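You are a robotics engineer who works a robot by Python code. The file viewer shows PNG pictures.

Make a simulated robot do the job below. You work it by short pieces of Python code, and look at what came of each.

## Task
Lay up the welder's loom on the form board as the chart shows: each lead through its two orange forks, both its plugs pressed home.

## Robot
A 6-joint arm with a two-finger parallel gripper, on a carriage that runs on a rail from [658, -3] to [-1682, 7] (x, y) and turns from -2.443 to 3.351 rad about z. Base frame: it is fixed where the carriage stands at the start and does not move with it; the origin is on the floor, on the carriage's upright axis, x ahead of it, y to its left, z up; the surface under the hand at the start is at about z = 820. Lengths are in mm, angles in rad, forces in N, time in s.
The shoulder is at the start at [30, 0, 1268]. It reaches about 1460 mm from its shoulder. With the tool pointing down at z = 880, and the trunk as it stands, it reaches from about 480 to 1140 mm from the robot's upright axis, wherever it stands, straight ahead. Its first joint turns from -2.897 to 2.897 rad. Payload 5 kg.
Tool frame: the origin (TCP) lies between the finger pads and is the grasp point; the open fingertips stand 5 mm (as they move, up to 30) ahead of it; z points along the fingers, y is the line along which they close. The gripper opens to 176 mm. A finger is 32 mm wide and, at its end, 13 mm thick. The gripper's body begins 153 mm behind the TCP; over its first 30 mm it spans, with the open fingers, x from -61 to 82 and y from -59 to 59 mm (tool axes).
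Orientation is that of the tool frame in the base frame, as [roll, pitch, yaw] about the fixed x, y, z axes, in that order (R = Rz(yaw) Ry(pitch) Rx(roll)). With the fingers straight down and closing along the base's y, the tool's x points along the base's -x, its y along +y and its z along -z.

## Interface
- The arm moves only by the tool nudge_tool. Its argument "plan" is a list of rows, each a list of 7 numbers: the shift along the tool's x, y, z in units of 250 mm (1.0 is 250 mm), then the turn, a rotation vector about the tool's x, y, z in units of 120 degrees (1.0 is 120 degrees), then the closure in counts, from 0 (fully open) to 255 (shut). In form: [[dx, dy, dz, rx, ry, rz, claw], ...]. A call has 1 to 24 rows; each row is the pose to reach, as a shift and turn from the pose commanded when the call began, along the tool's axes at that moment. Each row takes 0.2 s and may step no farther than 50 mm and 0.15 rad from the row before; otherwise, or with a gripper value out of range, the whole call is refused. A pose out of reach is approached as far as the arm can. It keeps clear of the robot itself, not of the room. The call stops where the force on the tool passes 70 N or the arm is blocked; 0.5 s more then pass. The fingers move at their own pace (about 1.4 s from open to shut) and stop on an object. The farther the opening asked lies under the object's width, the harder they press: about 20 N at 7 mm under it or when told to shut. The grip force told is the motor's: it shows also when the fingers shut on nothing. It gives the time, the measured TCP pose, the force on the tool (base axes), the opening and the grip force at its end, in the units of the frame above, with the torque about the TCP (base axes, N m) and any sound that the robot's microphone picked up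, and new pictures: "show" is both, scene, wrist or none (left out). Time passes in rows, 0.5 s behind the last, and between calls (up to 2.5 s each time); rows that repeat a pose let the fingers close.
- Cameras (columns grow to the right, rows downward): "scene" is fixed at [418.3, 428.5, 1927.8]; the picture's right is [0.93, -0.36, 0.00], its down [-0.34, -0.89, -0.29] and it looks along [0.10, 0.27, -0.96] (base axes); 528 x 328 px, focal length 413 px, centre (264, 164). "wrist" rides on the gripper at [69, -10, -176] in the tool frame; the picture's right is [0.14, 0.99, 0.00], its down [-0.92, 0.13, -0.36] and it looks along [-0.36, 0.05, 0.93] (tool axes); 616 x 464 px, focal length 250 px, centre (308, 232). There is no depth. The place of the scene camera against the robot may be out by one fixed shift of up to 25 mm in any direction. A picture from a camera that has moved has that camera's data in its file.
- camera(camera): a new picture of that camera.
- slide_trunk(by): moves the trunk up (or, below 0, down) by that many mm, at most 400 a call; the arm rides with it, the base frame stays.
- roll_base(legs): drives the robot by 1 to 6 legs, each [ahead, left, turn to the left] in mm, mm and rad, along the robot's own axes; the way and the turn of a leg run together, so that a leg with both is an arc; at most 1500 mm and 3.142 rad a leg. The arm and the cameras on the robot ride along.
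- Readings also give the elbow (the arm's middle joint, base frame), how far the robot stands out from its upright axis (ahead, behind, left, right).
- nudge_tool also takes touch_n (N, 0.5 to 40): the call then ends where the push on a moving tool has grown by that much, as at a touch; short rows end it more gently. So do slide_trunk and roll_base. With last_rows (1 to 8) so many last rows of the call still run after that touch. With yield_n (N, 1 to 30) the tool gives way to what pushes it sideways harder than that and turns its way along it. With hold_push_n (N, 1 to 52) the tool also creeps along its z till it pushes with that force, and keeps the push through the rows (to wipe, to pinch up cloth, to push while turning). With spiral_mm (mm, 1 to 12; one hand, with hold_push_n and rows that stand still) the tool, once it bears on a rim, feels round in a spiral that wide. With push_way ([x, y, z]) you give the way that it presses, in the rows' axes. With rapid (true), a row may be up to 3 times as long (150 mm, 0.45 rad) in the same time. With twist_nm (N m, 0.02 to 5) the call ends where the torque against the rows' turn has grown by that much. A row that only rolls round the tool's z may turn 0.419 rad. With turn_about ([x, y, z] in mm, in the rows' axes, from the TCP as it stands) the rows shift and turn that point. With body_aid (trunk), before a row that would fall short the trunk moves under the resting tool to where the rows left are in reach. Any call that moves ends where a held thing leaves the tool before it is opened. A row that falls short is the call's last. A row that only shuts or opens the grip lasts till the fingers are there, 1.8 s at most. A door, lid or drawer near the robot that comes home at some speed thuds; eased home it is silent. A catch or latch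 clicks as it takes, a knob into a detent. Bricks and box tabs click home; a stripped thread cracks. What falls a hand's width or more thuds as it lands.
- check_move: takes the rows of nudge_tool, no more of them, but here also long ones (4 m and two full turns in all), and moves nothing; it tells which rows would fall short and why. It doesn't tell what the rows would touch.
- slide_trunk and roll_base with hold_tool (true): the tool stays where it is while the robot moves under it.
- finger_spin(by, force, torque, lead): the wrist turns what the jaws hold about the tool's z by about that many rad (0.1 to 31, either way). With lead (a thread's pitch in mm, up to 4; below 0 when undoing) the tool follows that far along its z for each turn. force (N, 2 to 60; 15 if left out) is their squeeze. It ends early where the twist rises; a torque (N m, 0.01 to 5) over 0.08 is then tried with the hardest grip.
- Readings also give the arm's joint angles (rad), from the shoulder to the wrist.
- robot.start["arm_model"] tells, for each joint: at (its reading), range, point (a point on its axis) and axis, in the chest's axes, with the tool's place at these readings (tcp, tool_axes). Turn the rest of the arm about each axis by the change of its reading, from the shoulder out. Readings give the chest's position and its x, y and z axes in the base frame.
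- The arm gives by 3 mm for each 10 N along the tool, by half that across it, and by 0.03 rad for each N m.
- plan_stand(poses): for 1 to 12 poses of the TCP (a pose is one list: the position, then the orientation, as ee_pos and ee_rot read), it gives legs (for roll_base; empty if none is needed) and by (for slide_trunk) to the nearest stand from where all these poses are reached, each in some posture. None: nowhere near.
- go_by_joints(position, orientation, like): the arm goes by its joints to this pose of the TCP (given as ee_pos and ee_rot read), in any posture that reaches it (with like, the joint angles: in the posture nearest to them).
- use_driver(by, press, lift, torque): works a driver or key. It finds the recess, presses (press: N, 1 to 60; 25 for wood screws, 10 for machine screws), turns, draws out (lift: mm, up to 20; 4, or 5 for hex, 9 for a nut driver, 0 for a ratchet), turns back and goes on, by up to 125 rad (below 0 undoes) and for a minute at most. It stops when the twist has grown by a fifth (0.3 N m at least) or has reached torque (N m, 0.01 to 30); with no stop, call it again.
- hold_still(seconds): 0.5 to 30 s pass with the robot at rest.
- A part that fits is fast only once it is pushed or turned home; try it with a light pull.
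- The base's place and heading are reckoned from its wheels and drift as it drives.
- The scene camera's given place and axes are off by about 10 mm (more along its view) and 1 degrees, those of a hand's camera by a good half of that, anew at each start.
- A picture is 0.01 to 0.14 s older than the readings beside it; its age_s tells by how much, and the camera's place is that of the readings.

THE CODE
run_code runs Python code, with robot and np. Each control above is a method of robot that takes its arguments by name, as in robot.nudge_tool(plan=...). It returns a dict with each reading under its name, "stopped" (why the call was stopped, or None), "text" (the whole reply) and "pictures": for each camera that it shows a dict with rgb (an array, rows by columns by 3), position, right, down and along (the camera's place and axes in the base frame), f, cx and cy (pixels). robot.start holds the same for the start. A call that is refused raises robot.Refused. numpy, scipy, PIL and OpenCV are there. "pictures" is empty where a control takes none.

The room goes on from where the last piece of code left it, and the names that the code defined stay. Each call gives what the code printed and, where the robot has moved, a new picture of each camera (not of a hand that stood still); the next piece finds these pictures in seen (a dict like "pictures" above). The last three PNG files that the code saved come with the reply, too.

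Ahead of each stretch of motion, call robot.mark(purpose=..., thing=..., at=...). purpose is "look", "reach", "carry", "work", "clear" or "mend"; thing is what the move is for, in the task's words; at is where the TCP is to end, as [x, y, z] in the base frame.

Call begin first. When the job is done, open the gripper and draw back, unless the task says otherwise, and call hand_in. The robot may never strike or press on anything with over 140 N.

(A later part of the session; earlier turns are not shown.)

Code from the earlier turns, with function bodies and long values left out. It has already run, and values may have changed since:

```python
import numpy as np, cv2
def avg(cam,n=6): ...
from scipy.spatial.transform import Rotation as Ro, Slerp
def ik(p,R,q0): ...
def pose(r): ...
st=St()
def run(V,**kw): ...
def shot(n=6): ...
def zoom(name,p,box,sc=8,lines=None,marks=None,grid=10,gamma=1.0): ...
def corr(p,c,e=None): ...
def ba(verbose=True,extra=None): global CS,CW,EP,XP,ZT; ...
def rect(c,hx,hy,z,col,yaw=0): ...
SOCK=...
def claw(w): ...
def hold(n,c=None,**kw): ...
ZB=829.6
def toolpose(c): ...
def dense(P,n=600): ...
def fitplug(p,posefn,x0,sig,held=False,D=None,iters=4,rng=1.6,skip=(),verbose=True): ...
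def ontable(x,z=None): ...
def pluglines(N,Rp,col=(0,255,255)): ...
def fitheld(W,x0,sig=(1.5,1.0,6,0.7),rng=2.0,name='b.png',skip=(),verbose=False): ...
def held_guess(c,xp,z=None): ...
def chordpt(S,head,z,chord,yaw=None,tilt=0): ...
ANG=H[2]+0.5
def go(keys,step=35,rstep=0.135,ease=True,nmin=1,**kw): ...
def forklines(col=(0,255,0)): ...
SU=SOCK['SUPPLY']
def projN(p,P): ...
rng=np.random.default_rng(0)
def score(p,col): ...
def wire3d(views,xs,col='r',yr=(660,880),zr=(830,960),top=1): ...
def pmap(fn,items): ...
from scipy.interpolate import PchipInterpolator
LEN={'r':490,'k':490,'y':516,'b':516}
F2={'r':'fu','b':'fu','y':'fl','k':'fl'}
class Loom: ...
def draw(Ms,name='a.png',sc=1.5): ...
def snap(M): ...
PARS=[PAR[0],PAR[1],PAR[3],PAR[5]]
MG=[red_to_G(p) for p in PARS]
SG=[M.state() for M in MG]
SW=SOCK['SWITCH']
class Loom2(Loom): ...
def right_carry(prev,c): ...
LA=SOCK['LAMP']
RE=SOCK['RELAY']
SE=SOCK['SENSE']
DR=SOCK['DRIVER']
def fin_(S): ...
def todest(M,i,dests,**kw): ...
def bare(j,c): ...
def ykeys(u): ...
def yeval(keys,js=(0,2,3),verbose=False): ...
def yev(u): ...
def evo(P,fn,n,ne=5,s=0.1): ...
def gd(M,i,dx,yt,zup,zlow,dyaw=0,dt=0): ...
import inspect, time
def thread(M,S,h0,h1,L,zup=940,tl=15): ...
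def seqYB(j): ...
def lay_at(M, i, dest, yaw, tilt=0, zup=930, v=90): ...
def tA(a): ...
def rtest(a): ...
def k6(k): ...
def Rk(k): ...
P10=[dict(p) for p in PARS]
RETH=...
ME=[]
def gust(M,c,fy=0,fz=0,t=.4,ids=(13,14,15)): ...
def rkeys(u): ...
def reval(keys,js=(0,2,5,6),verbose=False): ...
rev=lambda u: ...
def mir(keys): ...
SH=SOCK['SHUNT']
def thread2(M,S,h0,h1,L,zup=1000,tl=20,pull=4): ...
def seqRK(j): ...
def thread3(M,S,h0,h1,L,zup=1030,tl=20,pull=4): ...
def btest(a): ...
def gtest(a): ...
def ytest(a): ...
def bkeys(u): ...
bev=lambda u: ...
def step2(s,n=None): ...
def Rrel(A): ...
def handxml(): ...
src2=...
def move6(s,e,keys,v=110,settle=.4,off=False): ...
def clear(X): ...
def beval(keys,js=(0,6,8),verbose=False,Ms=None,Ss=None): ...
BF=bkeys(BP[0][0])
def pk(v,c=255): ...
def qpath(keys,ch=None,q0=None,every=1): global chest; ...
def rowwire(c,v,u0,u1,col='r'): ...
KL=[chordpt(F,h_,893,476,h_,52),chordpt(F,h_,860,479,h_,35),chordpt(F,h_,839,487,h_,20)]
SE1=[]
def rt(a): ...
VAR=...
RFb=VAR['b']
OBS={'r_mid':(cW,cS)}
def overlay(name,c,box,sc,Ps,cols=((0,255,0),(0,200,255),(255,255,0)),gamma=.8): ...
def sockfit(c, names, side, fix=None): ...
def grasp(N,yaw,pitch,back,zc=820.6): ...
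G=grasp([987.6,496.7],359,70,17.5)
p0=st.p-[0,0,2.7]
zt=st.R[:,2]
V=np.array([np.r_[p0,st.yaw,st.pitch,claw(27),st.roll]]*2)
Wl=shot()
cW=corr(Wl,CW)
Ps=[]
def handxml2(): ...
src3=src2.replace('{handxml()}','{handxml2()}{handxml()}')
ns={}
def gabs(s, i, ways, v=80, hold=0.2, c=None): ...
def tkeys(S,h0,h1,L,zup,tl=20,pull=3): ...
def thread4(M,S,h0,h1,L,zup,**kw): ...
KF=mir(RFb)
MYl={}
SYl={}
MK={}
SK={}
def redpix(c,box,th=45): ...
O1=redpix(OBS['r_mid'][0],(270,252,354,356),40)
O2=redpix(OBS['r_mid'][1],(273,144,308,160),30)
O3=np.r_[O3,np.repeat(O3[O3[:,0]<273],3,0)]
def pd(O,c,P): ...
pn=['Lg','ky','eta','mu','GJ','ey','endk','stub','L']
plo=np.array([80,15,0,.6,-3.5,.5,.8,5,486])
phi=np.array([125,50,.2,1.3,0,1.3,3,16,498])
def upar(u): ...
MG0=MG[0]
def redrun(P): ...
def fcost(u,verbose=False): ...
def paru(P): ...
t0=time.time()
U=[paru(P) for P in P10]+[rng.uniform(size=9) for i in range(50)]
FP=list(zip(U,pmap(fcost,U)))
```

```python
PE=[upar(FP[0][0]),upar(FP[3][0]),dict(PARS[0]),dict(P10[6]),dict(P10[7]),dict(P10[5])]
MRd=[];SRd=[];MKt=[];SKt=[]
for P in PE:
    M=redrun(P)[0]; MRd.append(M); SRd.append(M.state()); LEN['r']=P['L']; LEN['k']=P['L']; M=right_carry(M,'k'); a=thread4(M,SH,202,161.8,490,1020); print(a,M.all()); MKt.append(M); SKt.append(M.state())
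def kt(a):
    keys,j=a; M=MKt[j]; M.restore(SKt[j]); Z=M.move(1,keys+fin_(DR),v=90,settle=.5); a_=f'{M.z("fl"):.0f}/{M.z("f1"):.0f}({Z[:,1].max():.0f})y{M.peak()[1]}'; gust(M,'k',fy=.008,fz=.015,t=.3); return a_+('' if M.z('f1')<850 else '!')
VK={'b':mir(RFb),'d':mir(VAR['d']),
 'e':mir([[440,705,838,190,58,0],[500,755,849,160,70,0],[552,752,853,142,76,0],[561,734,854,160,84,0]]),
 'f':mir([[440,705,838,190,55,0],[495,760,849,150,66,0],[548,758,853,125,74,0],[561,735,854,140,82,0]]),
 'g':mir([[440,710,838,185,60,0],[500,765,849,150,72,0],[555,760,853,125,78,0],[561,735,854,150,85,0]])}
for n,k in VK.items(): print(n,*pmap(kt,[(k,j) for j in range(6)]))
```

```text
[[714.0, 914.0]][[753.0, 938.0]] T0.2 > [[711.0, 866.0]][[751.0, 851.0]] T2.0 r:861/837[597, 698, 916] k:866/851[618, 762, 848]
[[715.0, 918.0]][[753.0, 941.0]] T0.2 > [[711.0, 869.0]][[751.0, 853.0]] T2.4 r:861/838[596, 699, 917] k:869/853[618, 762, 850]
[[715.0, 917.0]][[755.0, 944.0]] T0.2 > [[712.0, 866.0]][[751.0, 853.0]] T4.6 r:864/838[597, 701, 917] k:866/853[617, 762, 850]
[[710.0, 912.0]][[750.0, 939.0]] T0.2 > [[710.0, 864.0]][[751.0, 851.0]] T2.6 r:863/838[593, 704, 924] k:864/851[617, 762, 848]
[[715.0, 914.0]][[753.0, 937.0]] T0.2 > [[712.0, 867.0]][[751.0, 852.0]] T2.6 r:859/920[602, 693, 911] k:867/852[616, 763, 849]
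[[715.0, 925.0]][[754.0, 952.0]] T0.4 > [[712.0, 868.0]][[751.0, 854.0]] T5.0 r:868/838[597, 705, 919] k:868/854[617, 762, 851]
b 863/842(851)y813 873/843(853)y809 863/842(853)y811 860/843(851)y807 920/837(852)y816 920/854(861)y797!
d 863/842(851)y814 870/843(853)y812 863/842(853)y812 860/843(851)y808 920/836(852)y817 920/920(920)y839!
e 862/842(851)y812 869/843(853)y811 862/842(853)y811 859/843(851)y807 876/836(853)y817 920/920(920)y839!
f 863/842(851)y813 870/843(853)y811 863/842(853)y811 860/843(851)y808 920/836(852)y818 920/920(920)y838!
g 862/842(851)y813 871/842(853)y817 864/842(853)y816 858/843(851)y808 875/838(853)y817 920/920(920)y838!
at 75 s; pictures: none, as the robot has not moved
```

```python
HP=np.array([[a,b,30] for a in(-16,16) for b in(-21,21)]+[[a,b,z] for a in(-20,20) for b in(-52,52) for z in(-40,-150)]+[[a,b,z] for a in(-61,90) for b in(-62,62) for z in(-153,-260)]+[[0,b,-400] for b in(-70,70)]+[[a,0,-400] for a in(-70,70)],float)
def chartgap(P):
    n=np.array([0,-np.sin(np.radians(56)),np.cos(np.radians(56))]); d=(P-[0,900,843])@n; d=np.maximum(d,np.maximum(465-P[:,0],P[:,2]-1100)); return d.min()
def handpen(X,q0=(-1.57,1.19,0,1.74,1.05,.84,.5),verbose=False):
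    q=np.array(q0); pen=0; g=99; X=X[np.linspace(0,len(X)-1,14).astype(int)]
    for x in X:
        R=Rk(x)@Rrel(26.4); p=x[:3]-R@[-2.4,0,44.5]; g=min(g,chartgap(p+HP@R.T)); q,e=ik(p,R,q)
        pen=max(pen,20*max(abs(q[6])-2.85,0)+20*max(abs(q[4])-2.6,0)+100*max(.14-q[5],0)+e)
        if verbose: print('     ',x.round(),q.round(2),round(g))
    return pen+max(15-g,0)
KFd=VK['d']; MYl=[];SYl=[];SKf=[]
for j in range(4):
    M=MKt[j]; M.restore(SKt[j]); M.move(1,KFd+fin_(DR),v=90); SKf.append(M.state()); LEN['y']=LEN['b']=PE[j]['L']+26; LEN['r']=LEN['k']=PE[j]['L']
    M=right_carry(M,'y'); print(thread4(M,SW,199,173.4,516,1035),M.all()); MYl.append(M); SYl.append(M.state())
def grip2(M):
    s_=1 if M.c=='b' else -1; p=M.gpos(3); Y=lambda y:758.5+s_*(y-758.5); H=lambda h:180+s_*(h-180)
    return gabs(M,3,[[p[0]+2,p[1]+s_*3,902,180],[803,Y(811),902,H(172)],[808,Y(809),848,H(174)]],v=100)
ylo=np.array([[370,787,832,130,10,-30],[430,820,846,130,20,-40],[510,825,850,130,30,-45],[570,825,853,130,40,-40],[560,827,853,150,55,-30]],float).ravel()
yhi=np.array([[450,880,860,190,55,20],[520,890,875,200,75,20],[590,880,880,230,95,20],[670,875,890,240,105,30],[630,870,880,220,105,30]],float).ravel()
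def ykeys(u): return (ylo+np.clip(u,0,1)*(yhi-ylo)).reshape(5,6).round().tolist()
def oeval(keys,Ms,Ss,S,js=(0,3),verbose=False):
    cs=[]; hp=None
    for j in js:
        M=Ms[j]; M.restore(Ss[j]); c_=M.c; oth=[c for c in M.cols if c!=c_]; r0={c:(np.array(M.peak(c)),M.z('f1',c)) for c in oth}; s_=1 if c_=='b' else -1
        Z=M.move(1,keys+fin_(S),v=120,settle=.3); z1=Z[:,1].max(); a=M.all(); X=M.X
        if hp is None: hp=2*max(4-clear(X[:-45]),0)+handpen(X)
        if z1>880: cs+= [120]*(len(js)-len(cs)); break
        grip2(M); z1=max(z1,M.Z[:,1].max())
        gust(M,c_,fy=-.008*s_,fz=.015,t=.3); pk_=M.peak(); zf=M.z('f1')
        c=max(z1-857,0)+1.5*max(zf-843,0)+0.2*max(pk_[2]-905,0)+3*max(Z[3:,2].max()-2.5,0)+sum(max(M.z('f1',c)-r0[c][1]-1,0)+0.3*max(np.linalg.norm(M.peak(c)-r0[c][0])-5,0) for c in oth)
        cs.append(min(c,110))
        if verbose: print('   ',j,z1.round(),M.all(),round(cs[-1]),round(hp,1))
    return float(np.mean(cs)*.5+.5*max(cs))+hp
yev=lambda u:oeval(ykeys(u),MYl,SYl,RE)
k0=mir(BF); k0[1][1]=885; u0=np.clip((np.array(k0,float).ravel()-ylo)/(yhi-ylo),0,1); t0=time.time(); print(ykeys(u0),oeval(ykeys(u0),MYl,SYl,RE,range(4),True),time.time()-t0)
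handpen(MYl[3].X,verbose=True)
```

```text
[[745.0, 914.0]][[759.0, 935.0]] T0.2 > [[743.0, 867.0]][[757.0, 852.0]] T1.7 r:860/837[598, 698, 916] k:863/842[593, 811, 923] y:920/852[605, 762, 848]
[[744.0, 917.0]][[757.0, 937.0]] T0.2 > [[743.0, 871.0]][[757.0, 855.0]] T2.0 r:861/837[597, 698, 917] k:870/844[595, 807, 923] y:920/855[605, 762, 851]
[[744.0, 918.0]][[758.0, 941.0]] T0.2 > [[743.0, 866.0]][[757.0, 853.0]] T4.0 r:863/838[597, 702, 918] k:863/842[591, 809, 925] y:920/853[604, 762, 849]
[[743.0, 916.0]][[757.0, 939.0]] T0.2 > [[743.0, 865.0]][[757.0, 852.0]] T2.2 r:863/839[592, 705, 925] k:859/845[585, 807, 932] y:920/852[604, 762, 848]
    0 852.0 r:861/836[599, 694, 911] k:856/841[595, 812, 922] y:920/842[540, 803, 892] 0 1.1
    1 855.0 r:861/837[597, 695, 914] k:861/844[596, 807, 923] y:920/843[541, 804, 897] 0 1.1
    2 853.0 r:864/836[598, 698, 914] k:856/842[598, 811, 923] y:920/843[540, 805, 893] 1 1.1
    3 851.0 r:863/837[593, 702, 923] k:853/862[607, 789, 941] y:920/846[551, 804, 899] 29 1.1
[[412.0, 841.0, 842.0, 130.0, 33.0, 3.0], [434.0, 885.0, 851.0, 180.0, 31.0, -35.0], [527.0, 845.0, 853.0, 165.0, 33.0, -36.0], [654.0, 853.0, 861.0, 141.0, 55.0, 13.0], [613.0, 851.0, 877.0, 172.0, 96.0, -16.0]] 19.237987670645808 45.19598364830017
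      [346. 793. 830. 173.  20.   0.] [-1.62  1.19  0.    1.73  1.49  0.75  0.32] 73
      [387. 819. 837. 142.  29.   3.] [-1.68  1.1   0.    1.91  2.11  0.53  0.27] 61
      [413. 842. 842. 130.  33.   3.] [-1.7   1.08  0.    1.9   2.26  0.42  0.35] 42
      [421. 863. 846. 146.  32.  -9.] [-1.69  1.08  0.    1.89  2.32  0.44 -0.07] 32
      [427. 881. 850. 172.  31. -29.] [-1.62  1.13  0.    1.9   2.3   0.66 -0.68] 17
      [442. 882. 851. 179.  31. -35.] [-1.57  1.16  0.    1.9   2.25  0.76 -0.83] 17
      [498. 852. 852. 170.  32. -36.] [-1.54  1.14  0.    2.04  2.5   0.84 -0.98] 17
      [556. 846. 854. 160.  35. -31.] [-1.53  1.1   0.    2.08  2.65  0.76 -0.93] 17
      [620. 850. 857. 148.  43.  -5.] [-1.48  1.04  0.    1.81  1.37  0.28  0.69] 17
      [654. 853. 861. 141.  55.  13.] [-1.45  1.12  0.    1.46  0.39  0.71  1.82] 17
      [647. 853. 868. 149.  72.   4.] [-1.61  1.12  0.    1.43 -0.14  0.74  2.25] 17
      [628. 852. 875. 165.  92. -12.] [-1.81  1.12  0.    1.55 -0.84  0.74  2.84] 17
      [592. 847. 872. 176.  94. -11.] [-1.87  1.12  0.    1.6  -0.96  0.7   2.81] 17
      [561. 840. 831. 180.  90.   0.] [-1.86  1.18  0.    1.48 -0.68  0.74  2.42] 17
at 75 s; pictures: none, as the robot has not moved
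```

```python
YF0=ykeys(u0); M=MYl[0]; M.restore(SYl[0]); t0=time.time(); M.move(1,YF0+fin_(RE),v=120,settle=.3); print(time.time()-t0); SYf=M.state(); sn=[snap(M)]
print([M.gpos(i).round().tolist() for i in range(7)])
def gtrace(M,i,ways):
    out=[]; o=M.step
    def stp(n=None):
        Loom.step(M); 
        if M.d.eq_active[M.gi[M.c,i]] and round(M.d.time*200)%30==0: out.append((M.gpos(i).round().astype(int).tolist(),M.cross(766.4)))
    M.step=stp; gabs(M,i,ways,v=100); del M.step; print(*out,sep='\n'); print(M.cross(766.4),M.all())
p=M.gpos(3); gtrace(M,3,[[p[0]+2,p[1]-3,902,180],[803,706,902,188],[808,708,848,186]]); sn.append(snap(M)); draw(sn,'a.png',1.3)
```

```text
10.42149305343628
[[870.0, 733.0, 880.0], [849.0, 736.0, 891.0], [825.0, 739.0, 894.0], [801.0, 743.0, 890.0], [778.0, 746.0, 883.0], [755.0, 749.0, 874.0], [732.0, 751.0, 864.0]]
([802, 742, 896], [[746.0, 885.0]])
([803, 736, 902], [[739.0, 890.0]])
([803, 717, 902], [[720.0, 890.0]])
([803, 706, 902], [[709.0, 891.0]])
([804, 706, 896], [[706.0, 883.0]])
([805, 706, 881], [[707.0, 862.0]])
([807, 707, 860], [[709.0, 840.0]])
([808, 708, 848], [[709.0, 836.0]])
[[767.0, 884.0]] r:861/836[599, 694, 911] k:856/841[595, 812, 922] y:920/842[540, 803, 892]
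at 75 s; pictures: a.png
```

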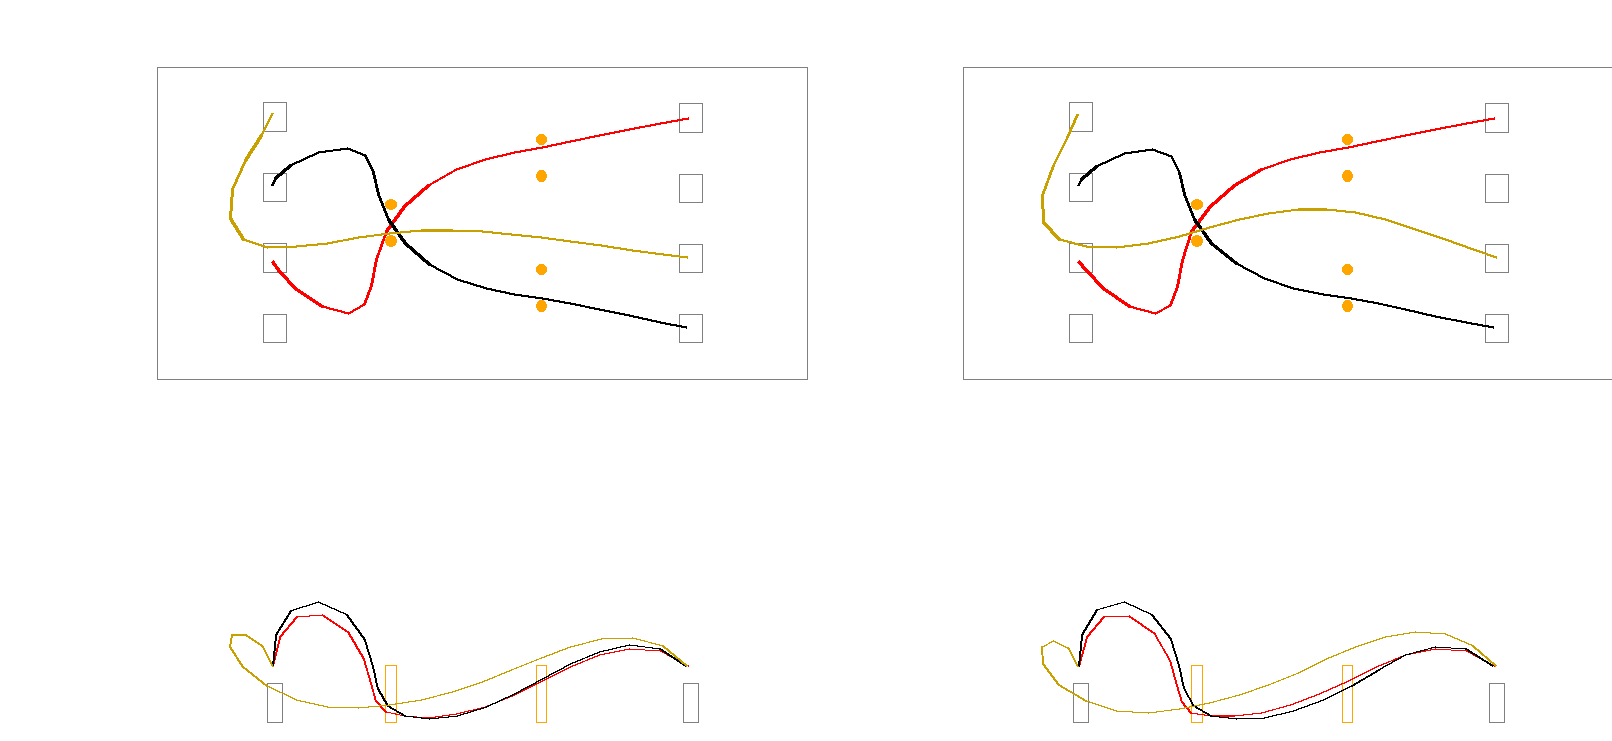

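```python
s_=inspect.getsource(gabs).replace("K=np.array([np.r_[p0,y0]]+[list(w) for w in ways],float)","K=np.array([np.r_[p0,y0,0]]+[(list(w)+[0])[:5] for w in ways],float)").replace("Q=(Ro.from_euler('Z',X[:,3:4]-y0,degrees=True)*R0)","Q=(Ro.from_euler('ZY',X[:,3:5],degrees=True)*Ro.from_euler('Z',-y0,degrees=True)*R0)")
exec(s_)
def gt(a):
    i,ways=a; M=MYl[0]; M.restore(SYf); p=M.gpos(i); h=gabs(M,i,[[p[0],p[1]-2,max(p[2],ways[0][2]-3),180]]+ways,v=100); return f'{a} held{h:.0f} T{M.Z[:,2].max():.1f} {M.cross(766.4)} {M.all()}',snap(M)
A=[(2,[[828,712,898,192],[828,713,872,190],[834,716,842,190]]),
   (2,[[828,712,898,192],[828,713,872,190,10],[834,716,842,190,20]]),
   (2,[[828,712,898,192],[829,713,872,190,10],[840,716,842,190,20]]),
   (2,[[828,712,898,192],[829,713,872,190,10],[850,716,842,188,25]]),
   (1,[[851,722,892,197],[848,721,872,194,25],[852,722,850,194,50]]),
   (3,[[803,706,902,188],[800,707,870,186],[803,709,840,186,0]])]
t0=time.time(); r=pmap(gt,A); print(*[x[0] for x in r],sep='\n'); draw([r[0][1],r[1][1],r[3][1]],'a.png',1.); print(time.time()-t0)
```

```text
(2, [[828, 712, 898, 192], [828, 713, 872, 190], [834, 716, 842, 190]]) held835 T0.5 [[711.0, 836.0]] r:860/836[599, 694, 911] k:862/840[595, 812, 922] y:836/841[539, 804, 893]
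(2, [[828, 712, 898, 192], [828, 713, 872, 190, 10], [834, 716, 842, 190, 20]]) held835 T0.4 [[710.0, 837.0]] r:861/836[599, 694, 911] k:862/840[595, 812, 922] y:837/841[539, 803, 893]
(2, [[828, 712, 898, 192], [829, 713, 872, 190, 10], [840, 716, 842, 190, 20]]) held835 T0.5 [[706.0, 836.0]] r:860/836[598, 694, 911] k:862/840[594, 811, 922] y:836/841[540, 802, 892]
(2, [[828, 712, 898, 192], [829, 713, 872, 190, 10], [850, 716, 842, 188, 25]]) held835 T0.7 [[701.0, 837.0]] r:860/836[599, 694, 911] k:862/840[594, 811, 922] y:837/841[542, 800, 890]
(1, [[851, 722, 892, 197], [848, 721, 872, 194, 25], [852, 722, 850, 194, 50]]) held835 T0.6 [[715.0, 836.0]] r:860/836[598, 694, 911] k:862/840[595, 812, 922] y:836/841[539, 805, 896]
(3, [[803, 706, 902, 188], [800, 707, 870, 186], [803, 709, 840, 186, 0]]) held835 T0.3 [[769.0, 877.0]] r:861/836[599, 694, 911] k:855/840[594, 812, 922] y:920/842[539, 803, 893]
7.265130043029785
at 75 s; pictures: a.png
```

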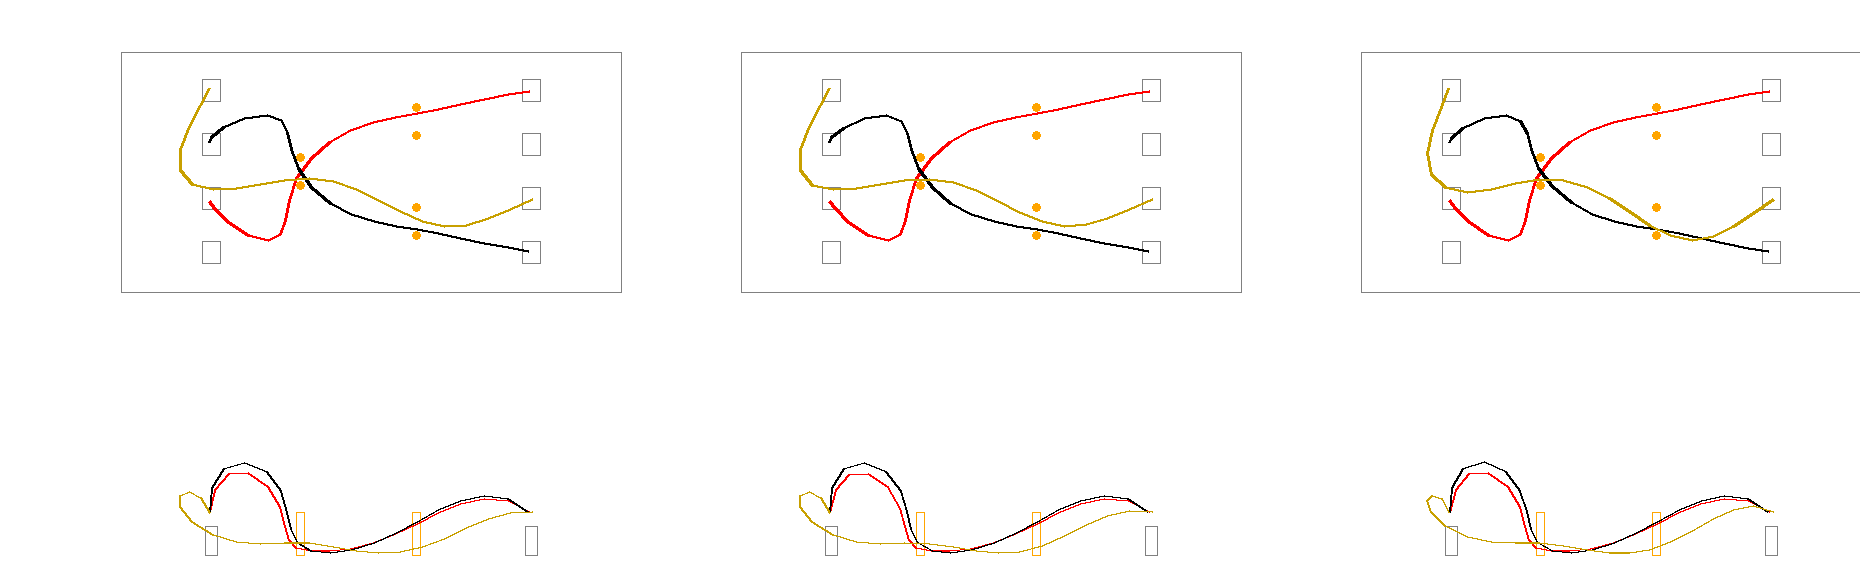

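```python
def grip2(M):
    s_=-1 if M.c=='b' else 1; p=M.gpos(2); Y=lambda y:758.5+s_*(y-758.5); H=lambda h:180+s_*(h-180)
    return gabs(M,2,[[p[0],p[1]-2*s_,max(p[2],896),180],[828,Y(712),898,H(192)],[828,Y(713),872,H(190),10],[836,Y(716),842,H(190),20]],v=100)
def fullYB(j,YK=YF0,BK=BF):
    M=MYl[j]; M.restore(SYl[j]); M.move(1,YK+fin_(RE),v=120,settle=.3); grip2(M); log=[M.all()]; sn=[]
    LEN['y']=LEN['b']=PE[j]['L']+26; LEN['r']=LEN['k']=PE[j]['L']
    M=right_carry(M,'b'); log.append(thread4(M,LA,204,186.6,516,1025)+M.all()); sn.append(snap(M))
    M.move(1,BK+fin_(SE),v=120,settle=.3); log.append(M.all()); sn.append(snap(M)); grip2(M); log.append(M.all()); sn.append(snap(M)); return log,sn
t0=time.time(); r=pmap(fullYB,[0,1,2,3])
for x in r: print(*x[0],'',sep='\n')
draw(r[0][1],'a.png',1.); draw([r[j][1][2] for j in(1,2,3)],'b.png',1.); print(time.time()-t0)
```

```text
r:860/836[599, 694, 911] k:862/840[595, 811, 922] y:837/841[539, 803, 893]
[[770.0, 908.0]][[756.0, 926.0]] T0.2 > [[772.0, 870.0]][[756.0, 859.0]] T1.8r:861/836[599, 694, 911] k:862/840[595, 811, 922] y:837/841[537, 802, 889] b:920/859[605, 750, 856]
r:862/835[582, 706, 908] k:862/839[595, 811, 922] y:838/839[540, 803, 892] b:920/845[541, 732, 911]
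r:862/835[581, 706, 908] k:862/839[595, 812, 921] y:837/839[540, 803, 892] b:839/846[545, 725, 921]

r:861/837[597, 695, 914] k:870/843[596, 805, 923] y:839/842[539, 805, 897]
[[771.0, 914.0]][[757.0, 932.0]] T0.2 > [[773.0, 873.0]][[758.0, 862.0]] T2.2r:861/836[598, 696, 914] k:870/843[596, 805, 923] y:839/842[536, 802, 889] b:920/862[605, 752, 859]
r:862/835[581, 705, 908] k:870/841[596, 806, 923] y:839/840[539, 804, 895] b:920/848[535, 738, 899]
r:862/835[580, 706, 908] k:870/841[597, 807, 922] y:839/840[539, 804, 895] b:840/848[538, 737, 905]

r:864/836[598, 698, 914] k:863/842[598, 810, 923] y:838/842[539, 805, 893]
[[772.0, 911.0]][[758.0, 931.0]] T0.2 > [[772.0, 868.0]][[758.0, 858.0]] T4.1r:864/836[598, 697, 913] k:863/841[599, 810, 923] y:838/842[550, 825, 889] b:920/858[604, 752, 855]
r:866/835[603, 695, 908] k:863/839[599, 812, 921] y:845/840[549, 826, 889] b:920/844[541, 711, 893]
r:866/835[603, 695, 909] k:863/839[599, 812, 921] y:843/840[538, 804, 890] b:856/847[543, 716, 887]

r:863/837[593, 702, 923] k:857/858[609, 790, 939] y:836/845[550, 804, 899]
[[770.0, 905.0]][[756.0, 926.0]] T0.2 > [[772.0, 866.0]][[758.0, 854.0]] T2.2r:863/837[593, 702, 923] k:857/858[610, 789, 939] y:836/844[550, 804, 899] b:920/854[604, 752, 850]
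r:864/838[596, 703, 924] k:857/857[609, 786, 939] y:836/845[549, 804, 898] b:920/842[546, 710, 902]
r:863/838[596, 703, 923] k:856/857[608, 779, 939] y:836/844[550, 804, 899] b:836/842[546, 714, 898]

72.45909976959229
at 75 s; pictures: a.png, b.png
```

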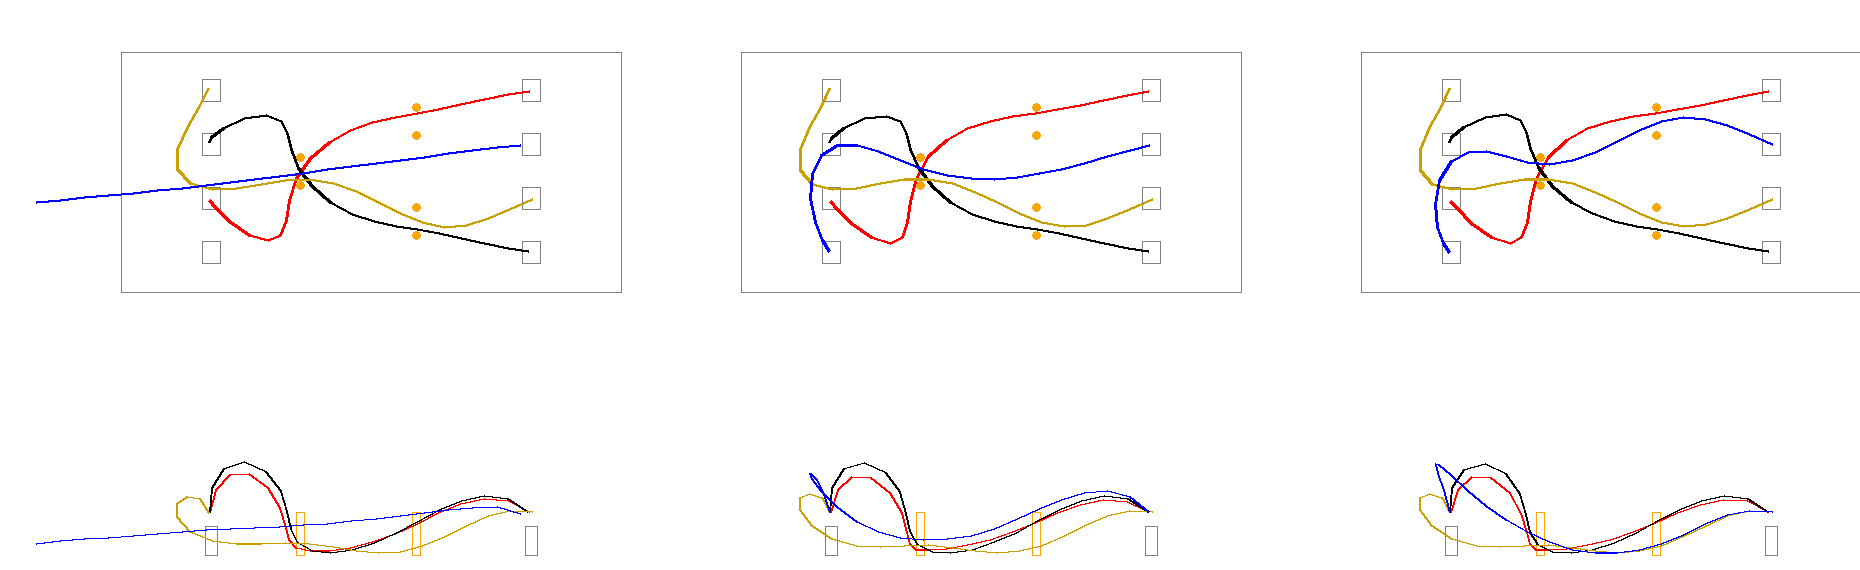

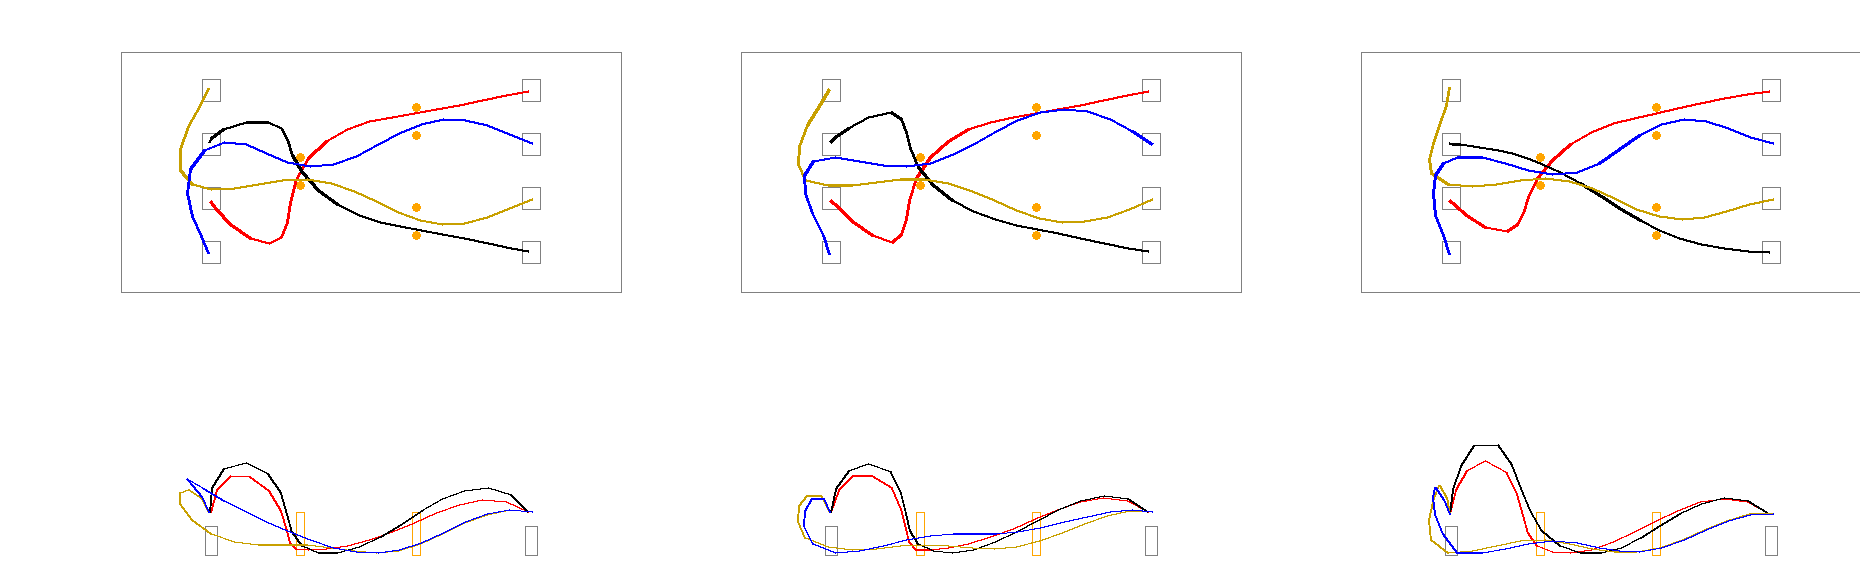

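```python
robot.mark(purpose='reach',thing="black lead's right plug",at=G.round().tolist())
r=go([([555,665,1000],235,5,claw(27)),([760,560,995],310,40,claw(27)),(G+[-25,0,75],357,64,claw(27)),(G+[-8,0,34],359,70,claw(27))],step=45)
Wl=shot(); cW=corr(Wl,CW); Sl=avg('scene'); cS=corr(Sl,CS)
x=fitplug(cW,ontable,[987.6,496.7,359,0],[3,3,5,8],verbose=False); print(x)
zoom('a.png',cW,(250,160,380,300),7,lines=pluglines(*ontable(x)))
```

```text
t 78.8 pos [648.7, 609.3, 998.0] F [0.0, -0.8, 0.5] T [0.16, 0.1, -0.04] w 27.6 gf 0.0 stop None
   > joints allow a turn about the tool's z of: [2.967, -2.967]
t 82.1 pos [939.6, 496.5, 877.3] F [1.1, -1.0, 0.0] T [0.01, 0.08, 0.02] w 27.6 gf 0.1 stop None
   > joints allow a turn about the tool's z of: [2.443, -3.316]
   err [ 0.2 -0.9 -2.6] [-0.09  0.27 -0.28] q [-1.592, 1.37, 0.0, 2.166, -1.679, 1.232, 0.417]
[988.45657947 496.7870426  359.58074502   2.07257911]
at 82 s; pictures: scene, wrist, a.png
```

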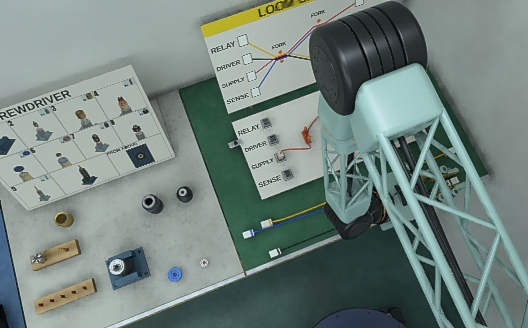

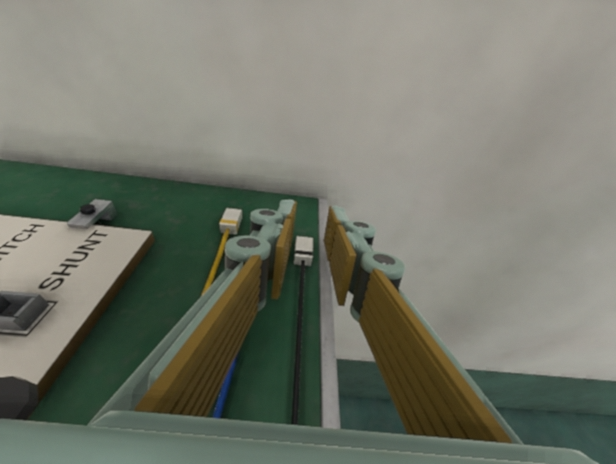

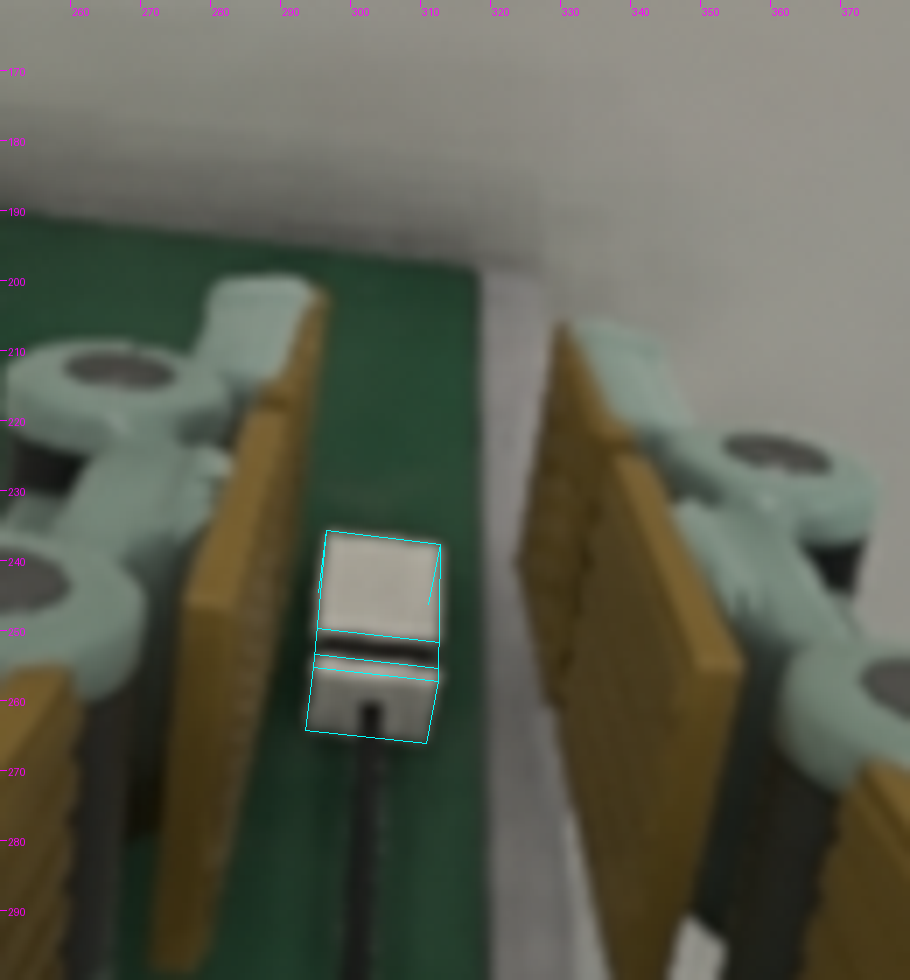

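```python
def sync(c=None):
    # at rest and unloaded: take the commanded pose from the readings
    p,R=pose(st.last)
    if c is not None:
        p2,R2=toolpose(c); p=(p+p2)/2; R=Ro.from_matrix([R,R2]).mean().as_matrix()
    print('sync',(p-st.p).round(1),np.degrees(Ro.from_matrix(R@st.R.T).as_rotvec()).round(2))
    st.p=p; st.R=R; y,pt,ro=Ro.from_matrix(R@np.diag([1.,-1,-1])).as_euler('ZYX',degrees=True); y+=360*round((st.yaw-y)/360); st.yaw,st.pitch,st.roll=y,-pt,ro
sync(cW); xk=x.copy()
G=grasp([988.3,496.8],359.5,70,17.5,820.8)
r=go([(G+[-1,0,10],359.5,70,claw(27)),(G,359.5,70,claw(27))],step=14)
if abs(r['force'][2])<4:
    r=hold(3,255); Wl=shot(); cW=corr(Wl,CW); g=held_guess(cW,xk); print(np.round(g,1)); H=fitheld(Wl,g)
```

```text
sync [ 1.1 -1.  -3. ] [-0.11  0.28 -0.35]
t 83.3 pos [947.1, 496.2, 846.3] F [0.0, -0.5, -1.4] T [-0.01, -0.04, -0.04] w 27.6 gf 0.1 stop None
   > joints allow a turn about the tool's z of: [2.443, -3.316]
   err [-1.  -1.   0.2] [-0.15  0.1  -0.02] q [-1.58, 1.422, 0.0, 2.133, -1.707, 1.248, 0.435]
t 84.5 pos [947.0, 496.1, 846.5] F [0.2, -0.7, 0.4] T [0.0, 0.0, -0.01] w 16.2 gf 19.3 stop None
   > mean force: [0.1, 0.11, -0.32]
   > joints allow a turn about the tool's z of: [2.443, -3.316]
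   err [-1.1 -1.1  0.4] [-0.11  0.1   0.08] q [-1.58, 1.422, 0.0, 2.133, -1.709, 1.246, 0.435]
[-6.2 45.8 18.2  0. ]
held [-6.7 46.2 19.7 -0. ]
at 85 s; pictures: scene, wrist, b.png
```

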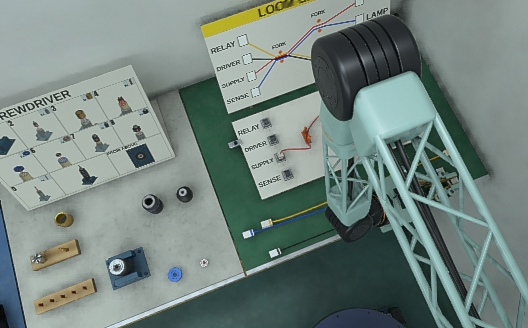

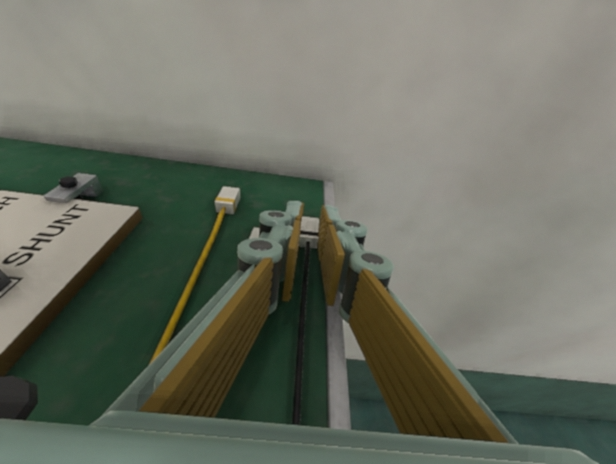

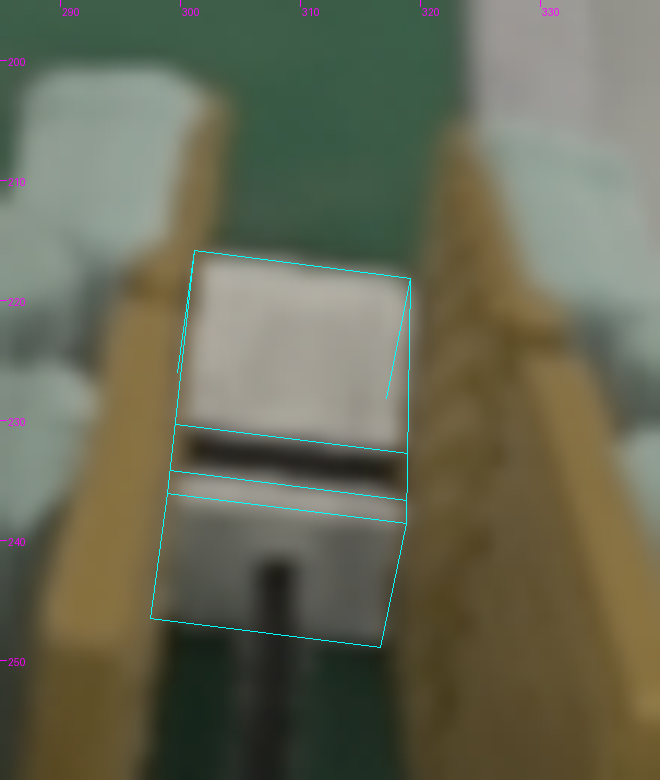

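```python
Nt=np.array([-6.5,0,46.0]); ANG=19.7; sync(cW); n0=st.p+st.R@Nt; print(n0)
KK=[[n0[0]-5,n0[1],850,359.5,1],[950,505,915,360,12],[912,560,968,360,40],[888,650,935,360,76],[881.8,677.3,880,360,90],[881.8,677.3,856,360,90]]
qpath([pk(k) for k in KK],every=3)
robot.mark(purpose='carry',thing="black lead's right plug to the SHUNT socket",at=pk([*SH,831,360,90])[0].round().tolist())
r=go([pk(k) for k in KK],step=38)
RS=['SHUNT','SWITCH','LAMP']
def align(names,side,S):
    global Wl,cW,H
    Wl=shot(); cW=corr(Wl,CW); p,R=toolpose(cW); N_=p+R@Nt; o=sockfit(cW,names,side,fix=(11.7,13.6)); H=fitheld(Wl,[Nt[0],Nt[2],ANG,0],name=None)
    print('nose',N_.round(1),'cmd',(st.p+st.R@Nt).round(1),'sock',o,'socket-nose',(np.array(S)+o[0][:2]-N_[:2]).round(1))
    L=[]
    for n in names: L+=rect(np.array(SOCK[n])+o[0][:2],11.7,13.6,ZB,(0,255,0))
    zoom('a.png',cW,(225,165,395,275),7,lines=L+pluglines(N_,R@Rrel(ANG).T),gamma=.8); return np.array(S)+o[0][:2]-N_[:2]
d=align(RS,1,SH)
```

```text
sync [-0.8 -0.4 -0.2] [-0.21  0.16  0.06]
[988.26013282 496.34346545 823.9028307 ]
[[ 945.    497.    862.    360.     70.     -0.     -1.58    1.39    2.16   -1.71    1.24    0.43    0.  ]
 [ 911.    508.    953.    360.     56.      0.     -1.58    1.12    2.32   -1.77    1.01    0.35    0.  ]
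 [ 895.    551.   1009.    360.     34.      0.     -1.45    0.84    2.3    -1.71    0.6     0.01    0.  ]
 [ 896.    605.   1003.    360.     12.      0.     -1.28    0.8     2.14   -0.98    0.25   -0.92    0.  ]
 [ 900.    658.    972.    360.    -10.      0.     -1.13    0.89    1.91    0.36    0.44   -2.36    0.  ]
 [ 903.    677.    897.    360.    -20.      0.     -1.07    1.05    1.77    0.57    0.58   -2.6     0.  ]]
t 88.8 pos [903.6, 677.6, 899.7] F [0.5, 0.6, 0.0] T [0.07, 0.04, 0.0] w 16.2 gf 19.3 stop None
   > joints allow a turn about the tool's z of: [5.585, -0.349]
   err [0.2 0.3 2.6] [ 0.36 -0.05 -0.13] q [-1.068, 1.045, 0.0, 1.773, 0.583, 0.567, -2.616]
held [-6.6 47.6 20.7  0. ]
nose [880.7 676.9 858. ] cmd [881.8 677.3 856. ] sock (array([-3.44,  0.67, 11.36, 13.29]), np.float64(-11.5)) socket-nose [-2.6  1.1]
at 89 s; pictures: scene, wrist, a.png
```

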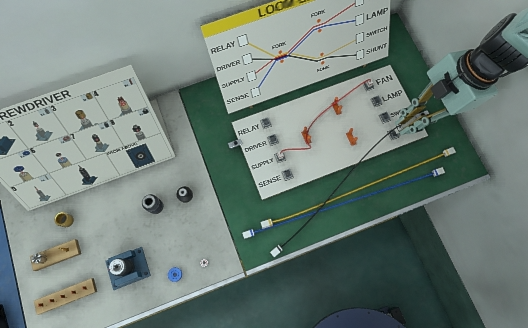

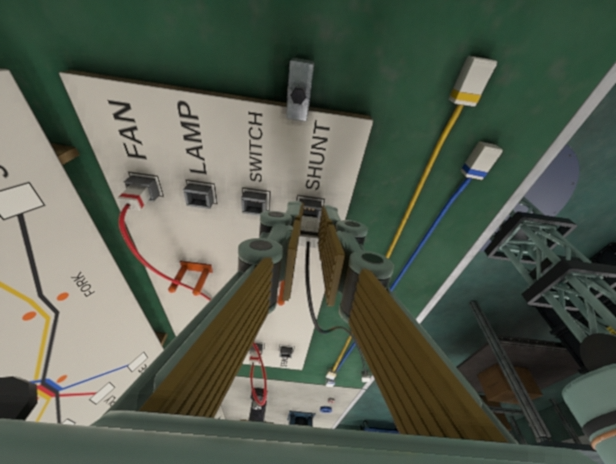

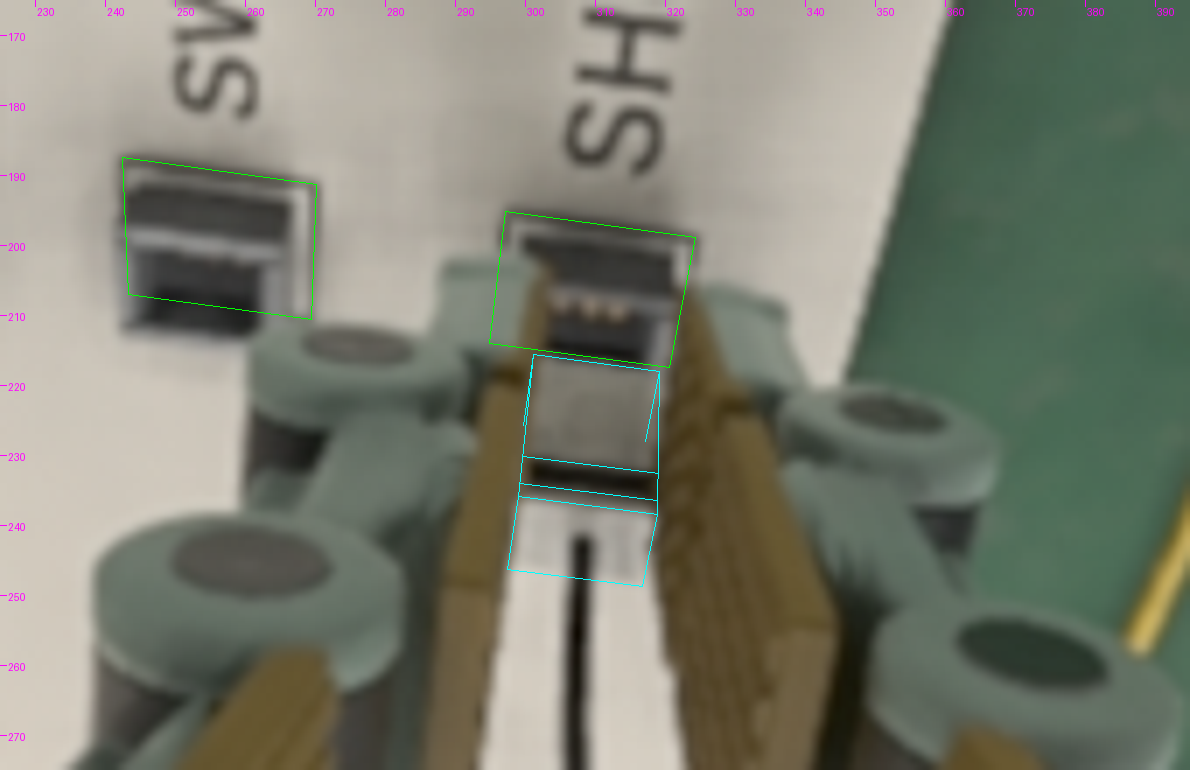

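```python
L=[]
for n in RS: L+=rect(np.array(SOCK[n])+[-3.4,.7],11.7,13.6,ZB,(0,255,0))+rect(np.array(SOCK[n])+[-3.4,.7],8.8,11,ZB+12,(255,0,0))
zoom('a.png',cW,(178,172,278,222),12,lines=L,gamma=.8)
zoom('b.png',cW,(110,165,250,315),7,lines=forklines(),gamma=.8)
Sl=avg('scene',10); cS=corr(Sl,CS); zoom('c.png',cS,(235,60,425,270),5,lines=forklines()); OBS['r_side']=(cW,cS)
print(wire3d([cS,cW],range(740,880,13),'r',yr=(790,860)).tolist())
print(cW['position'],pose(st.last)[0],toolpose(cW)[0],np.degrees(Ro.from_matrix(toolpose(cW)[1]@st.R.T).as_rotvec()))
```

```text
[[740.0, 811.0, 850.0, 36.0], [753.0, 813.5, 856.0, 58.0], [766.0, 819.0, 861.0, 73.0], [779.0, 817.0, 869.0, 53.0], [792.0, 819.0, 875.0, 44.0], [805.0, 821.5, 880.0, 44.0], [818.0, 824.0, 884.0, 42.0], [831.0, 827.0, 887.0, 43.0], [844.0, 830.0, 888.0, 53.0], [857.0, 833.0, 886.0, 53.0], [870.0, 836.0, 881.0, 44.0]]
[1023.2349866   687.42518956 1040.59745844] [903.6 677.6 899.7] [902.38037591 676.66659354 899.06496374] [0.34917473 0.04560965 0.10359544]
at 89 s; pictures: a.png, b.png, c.png
```

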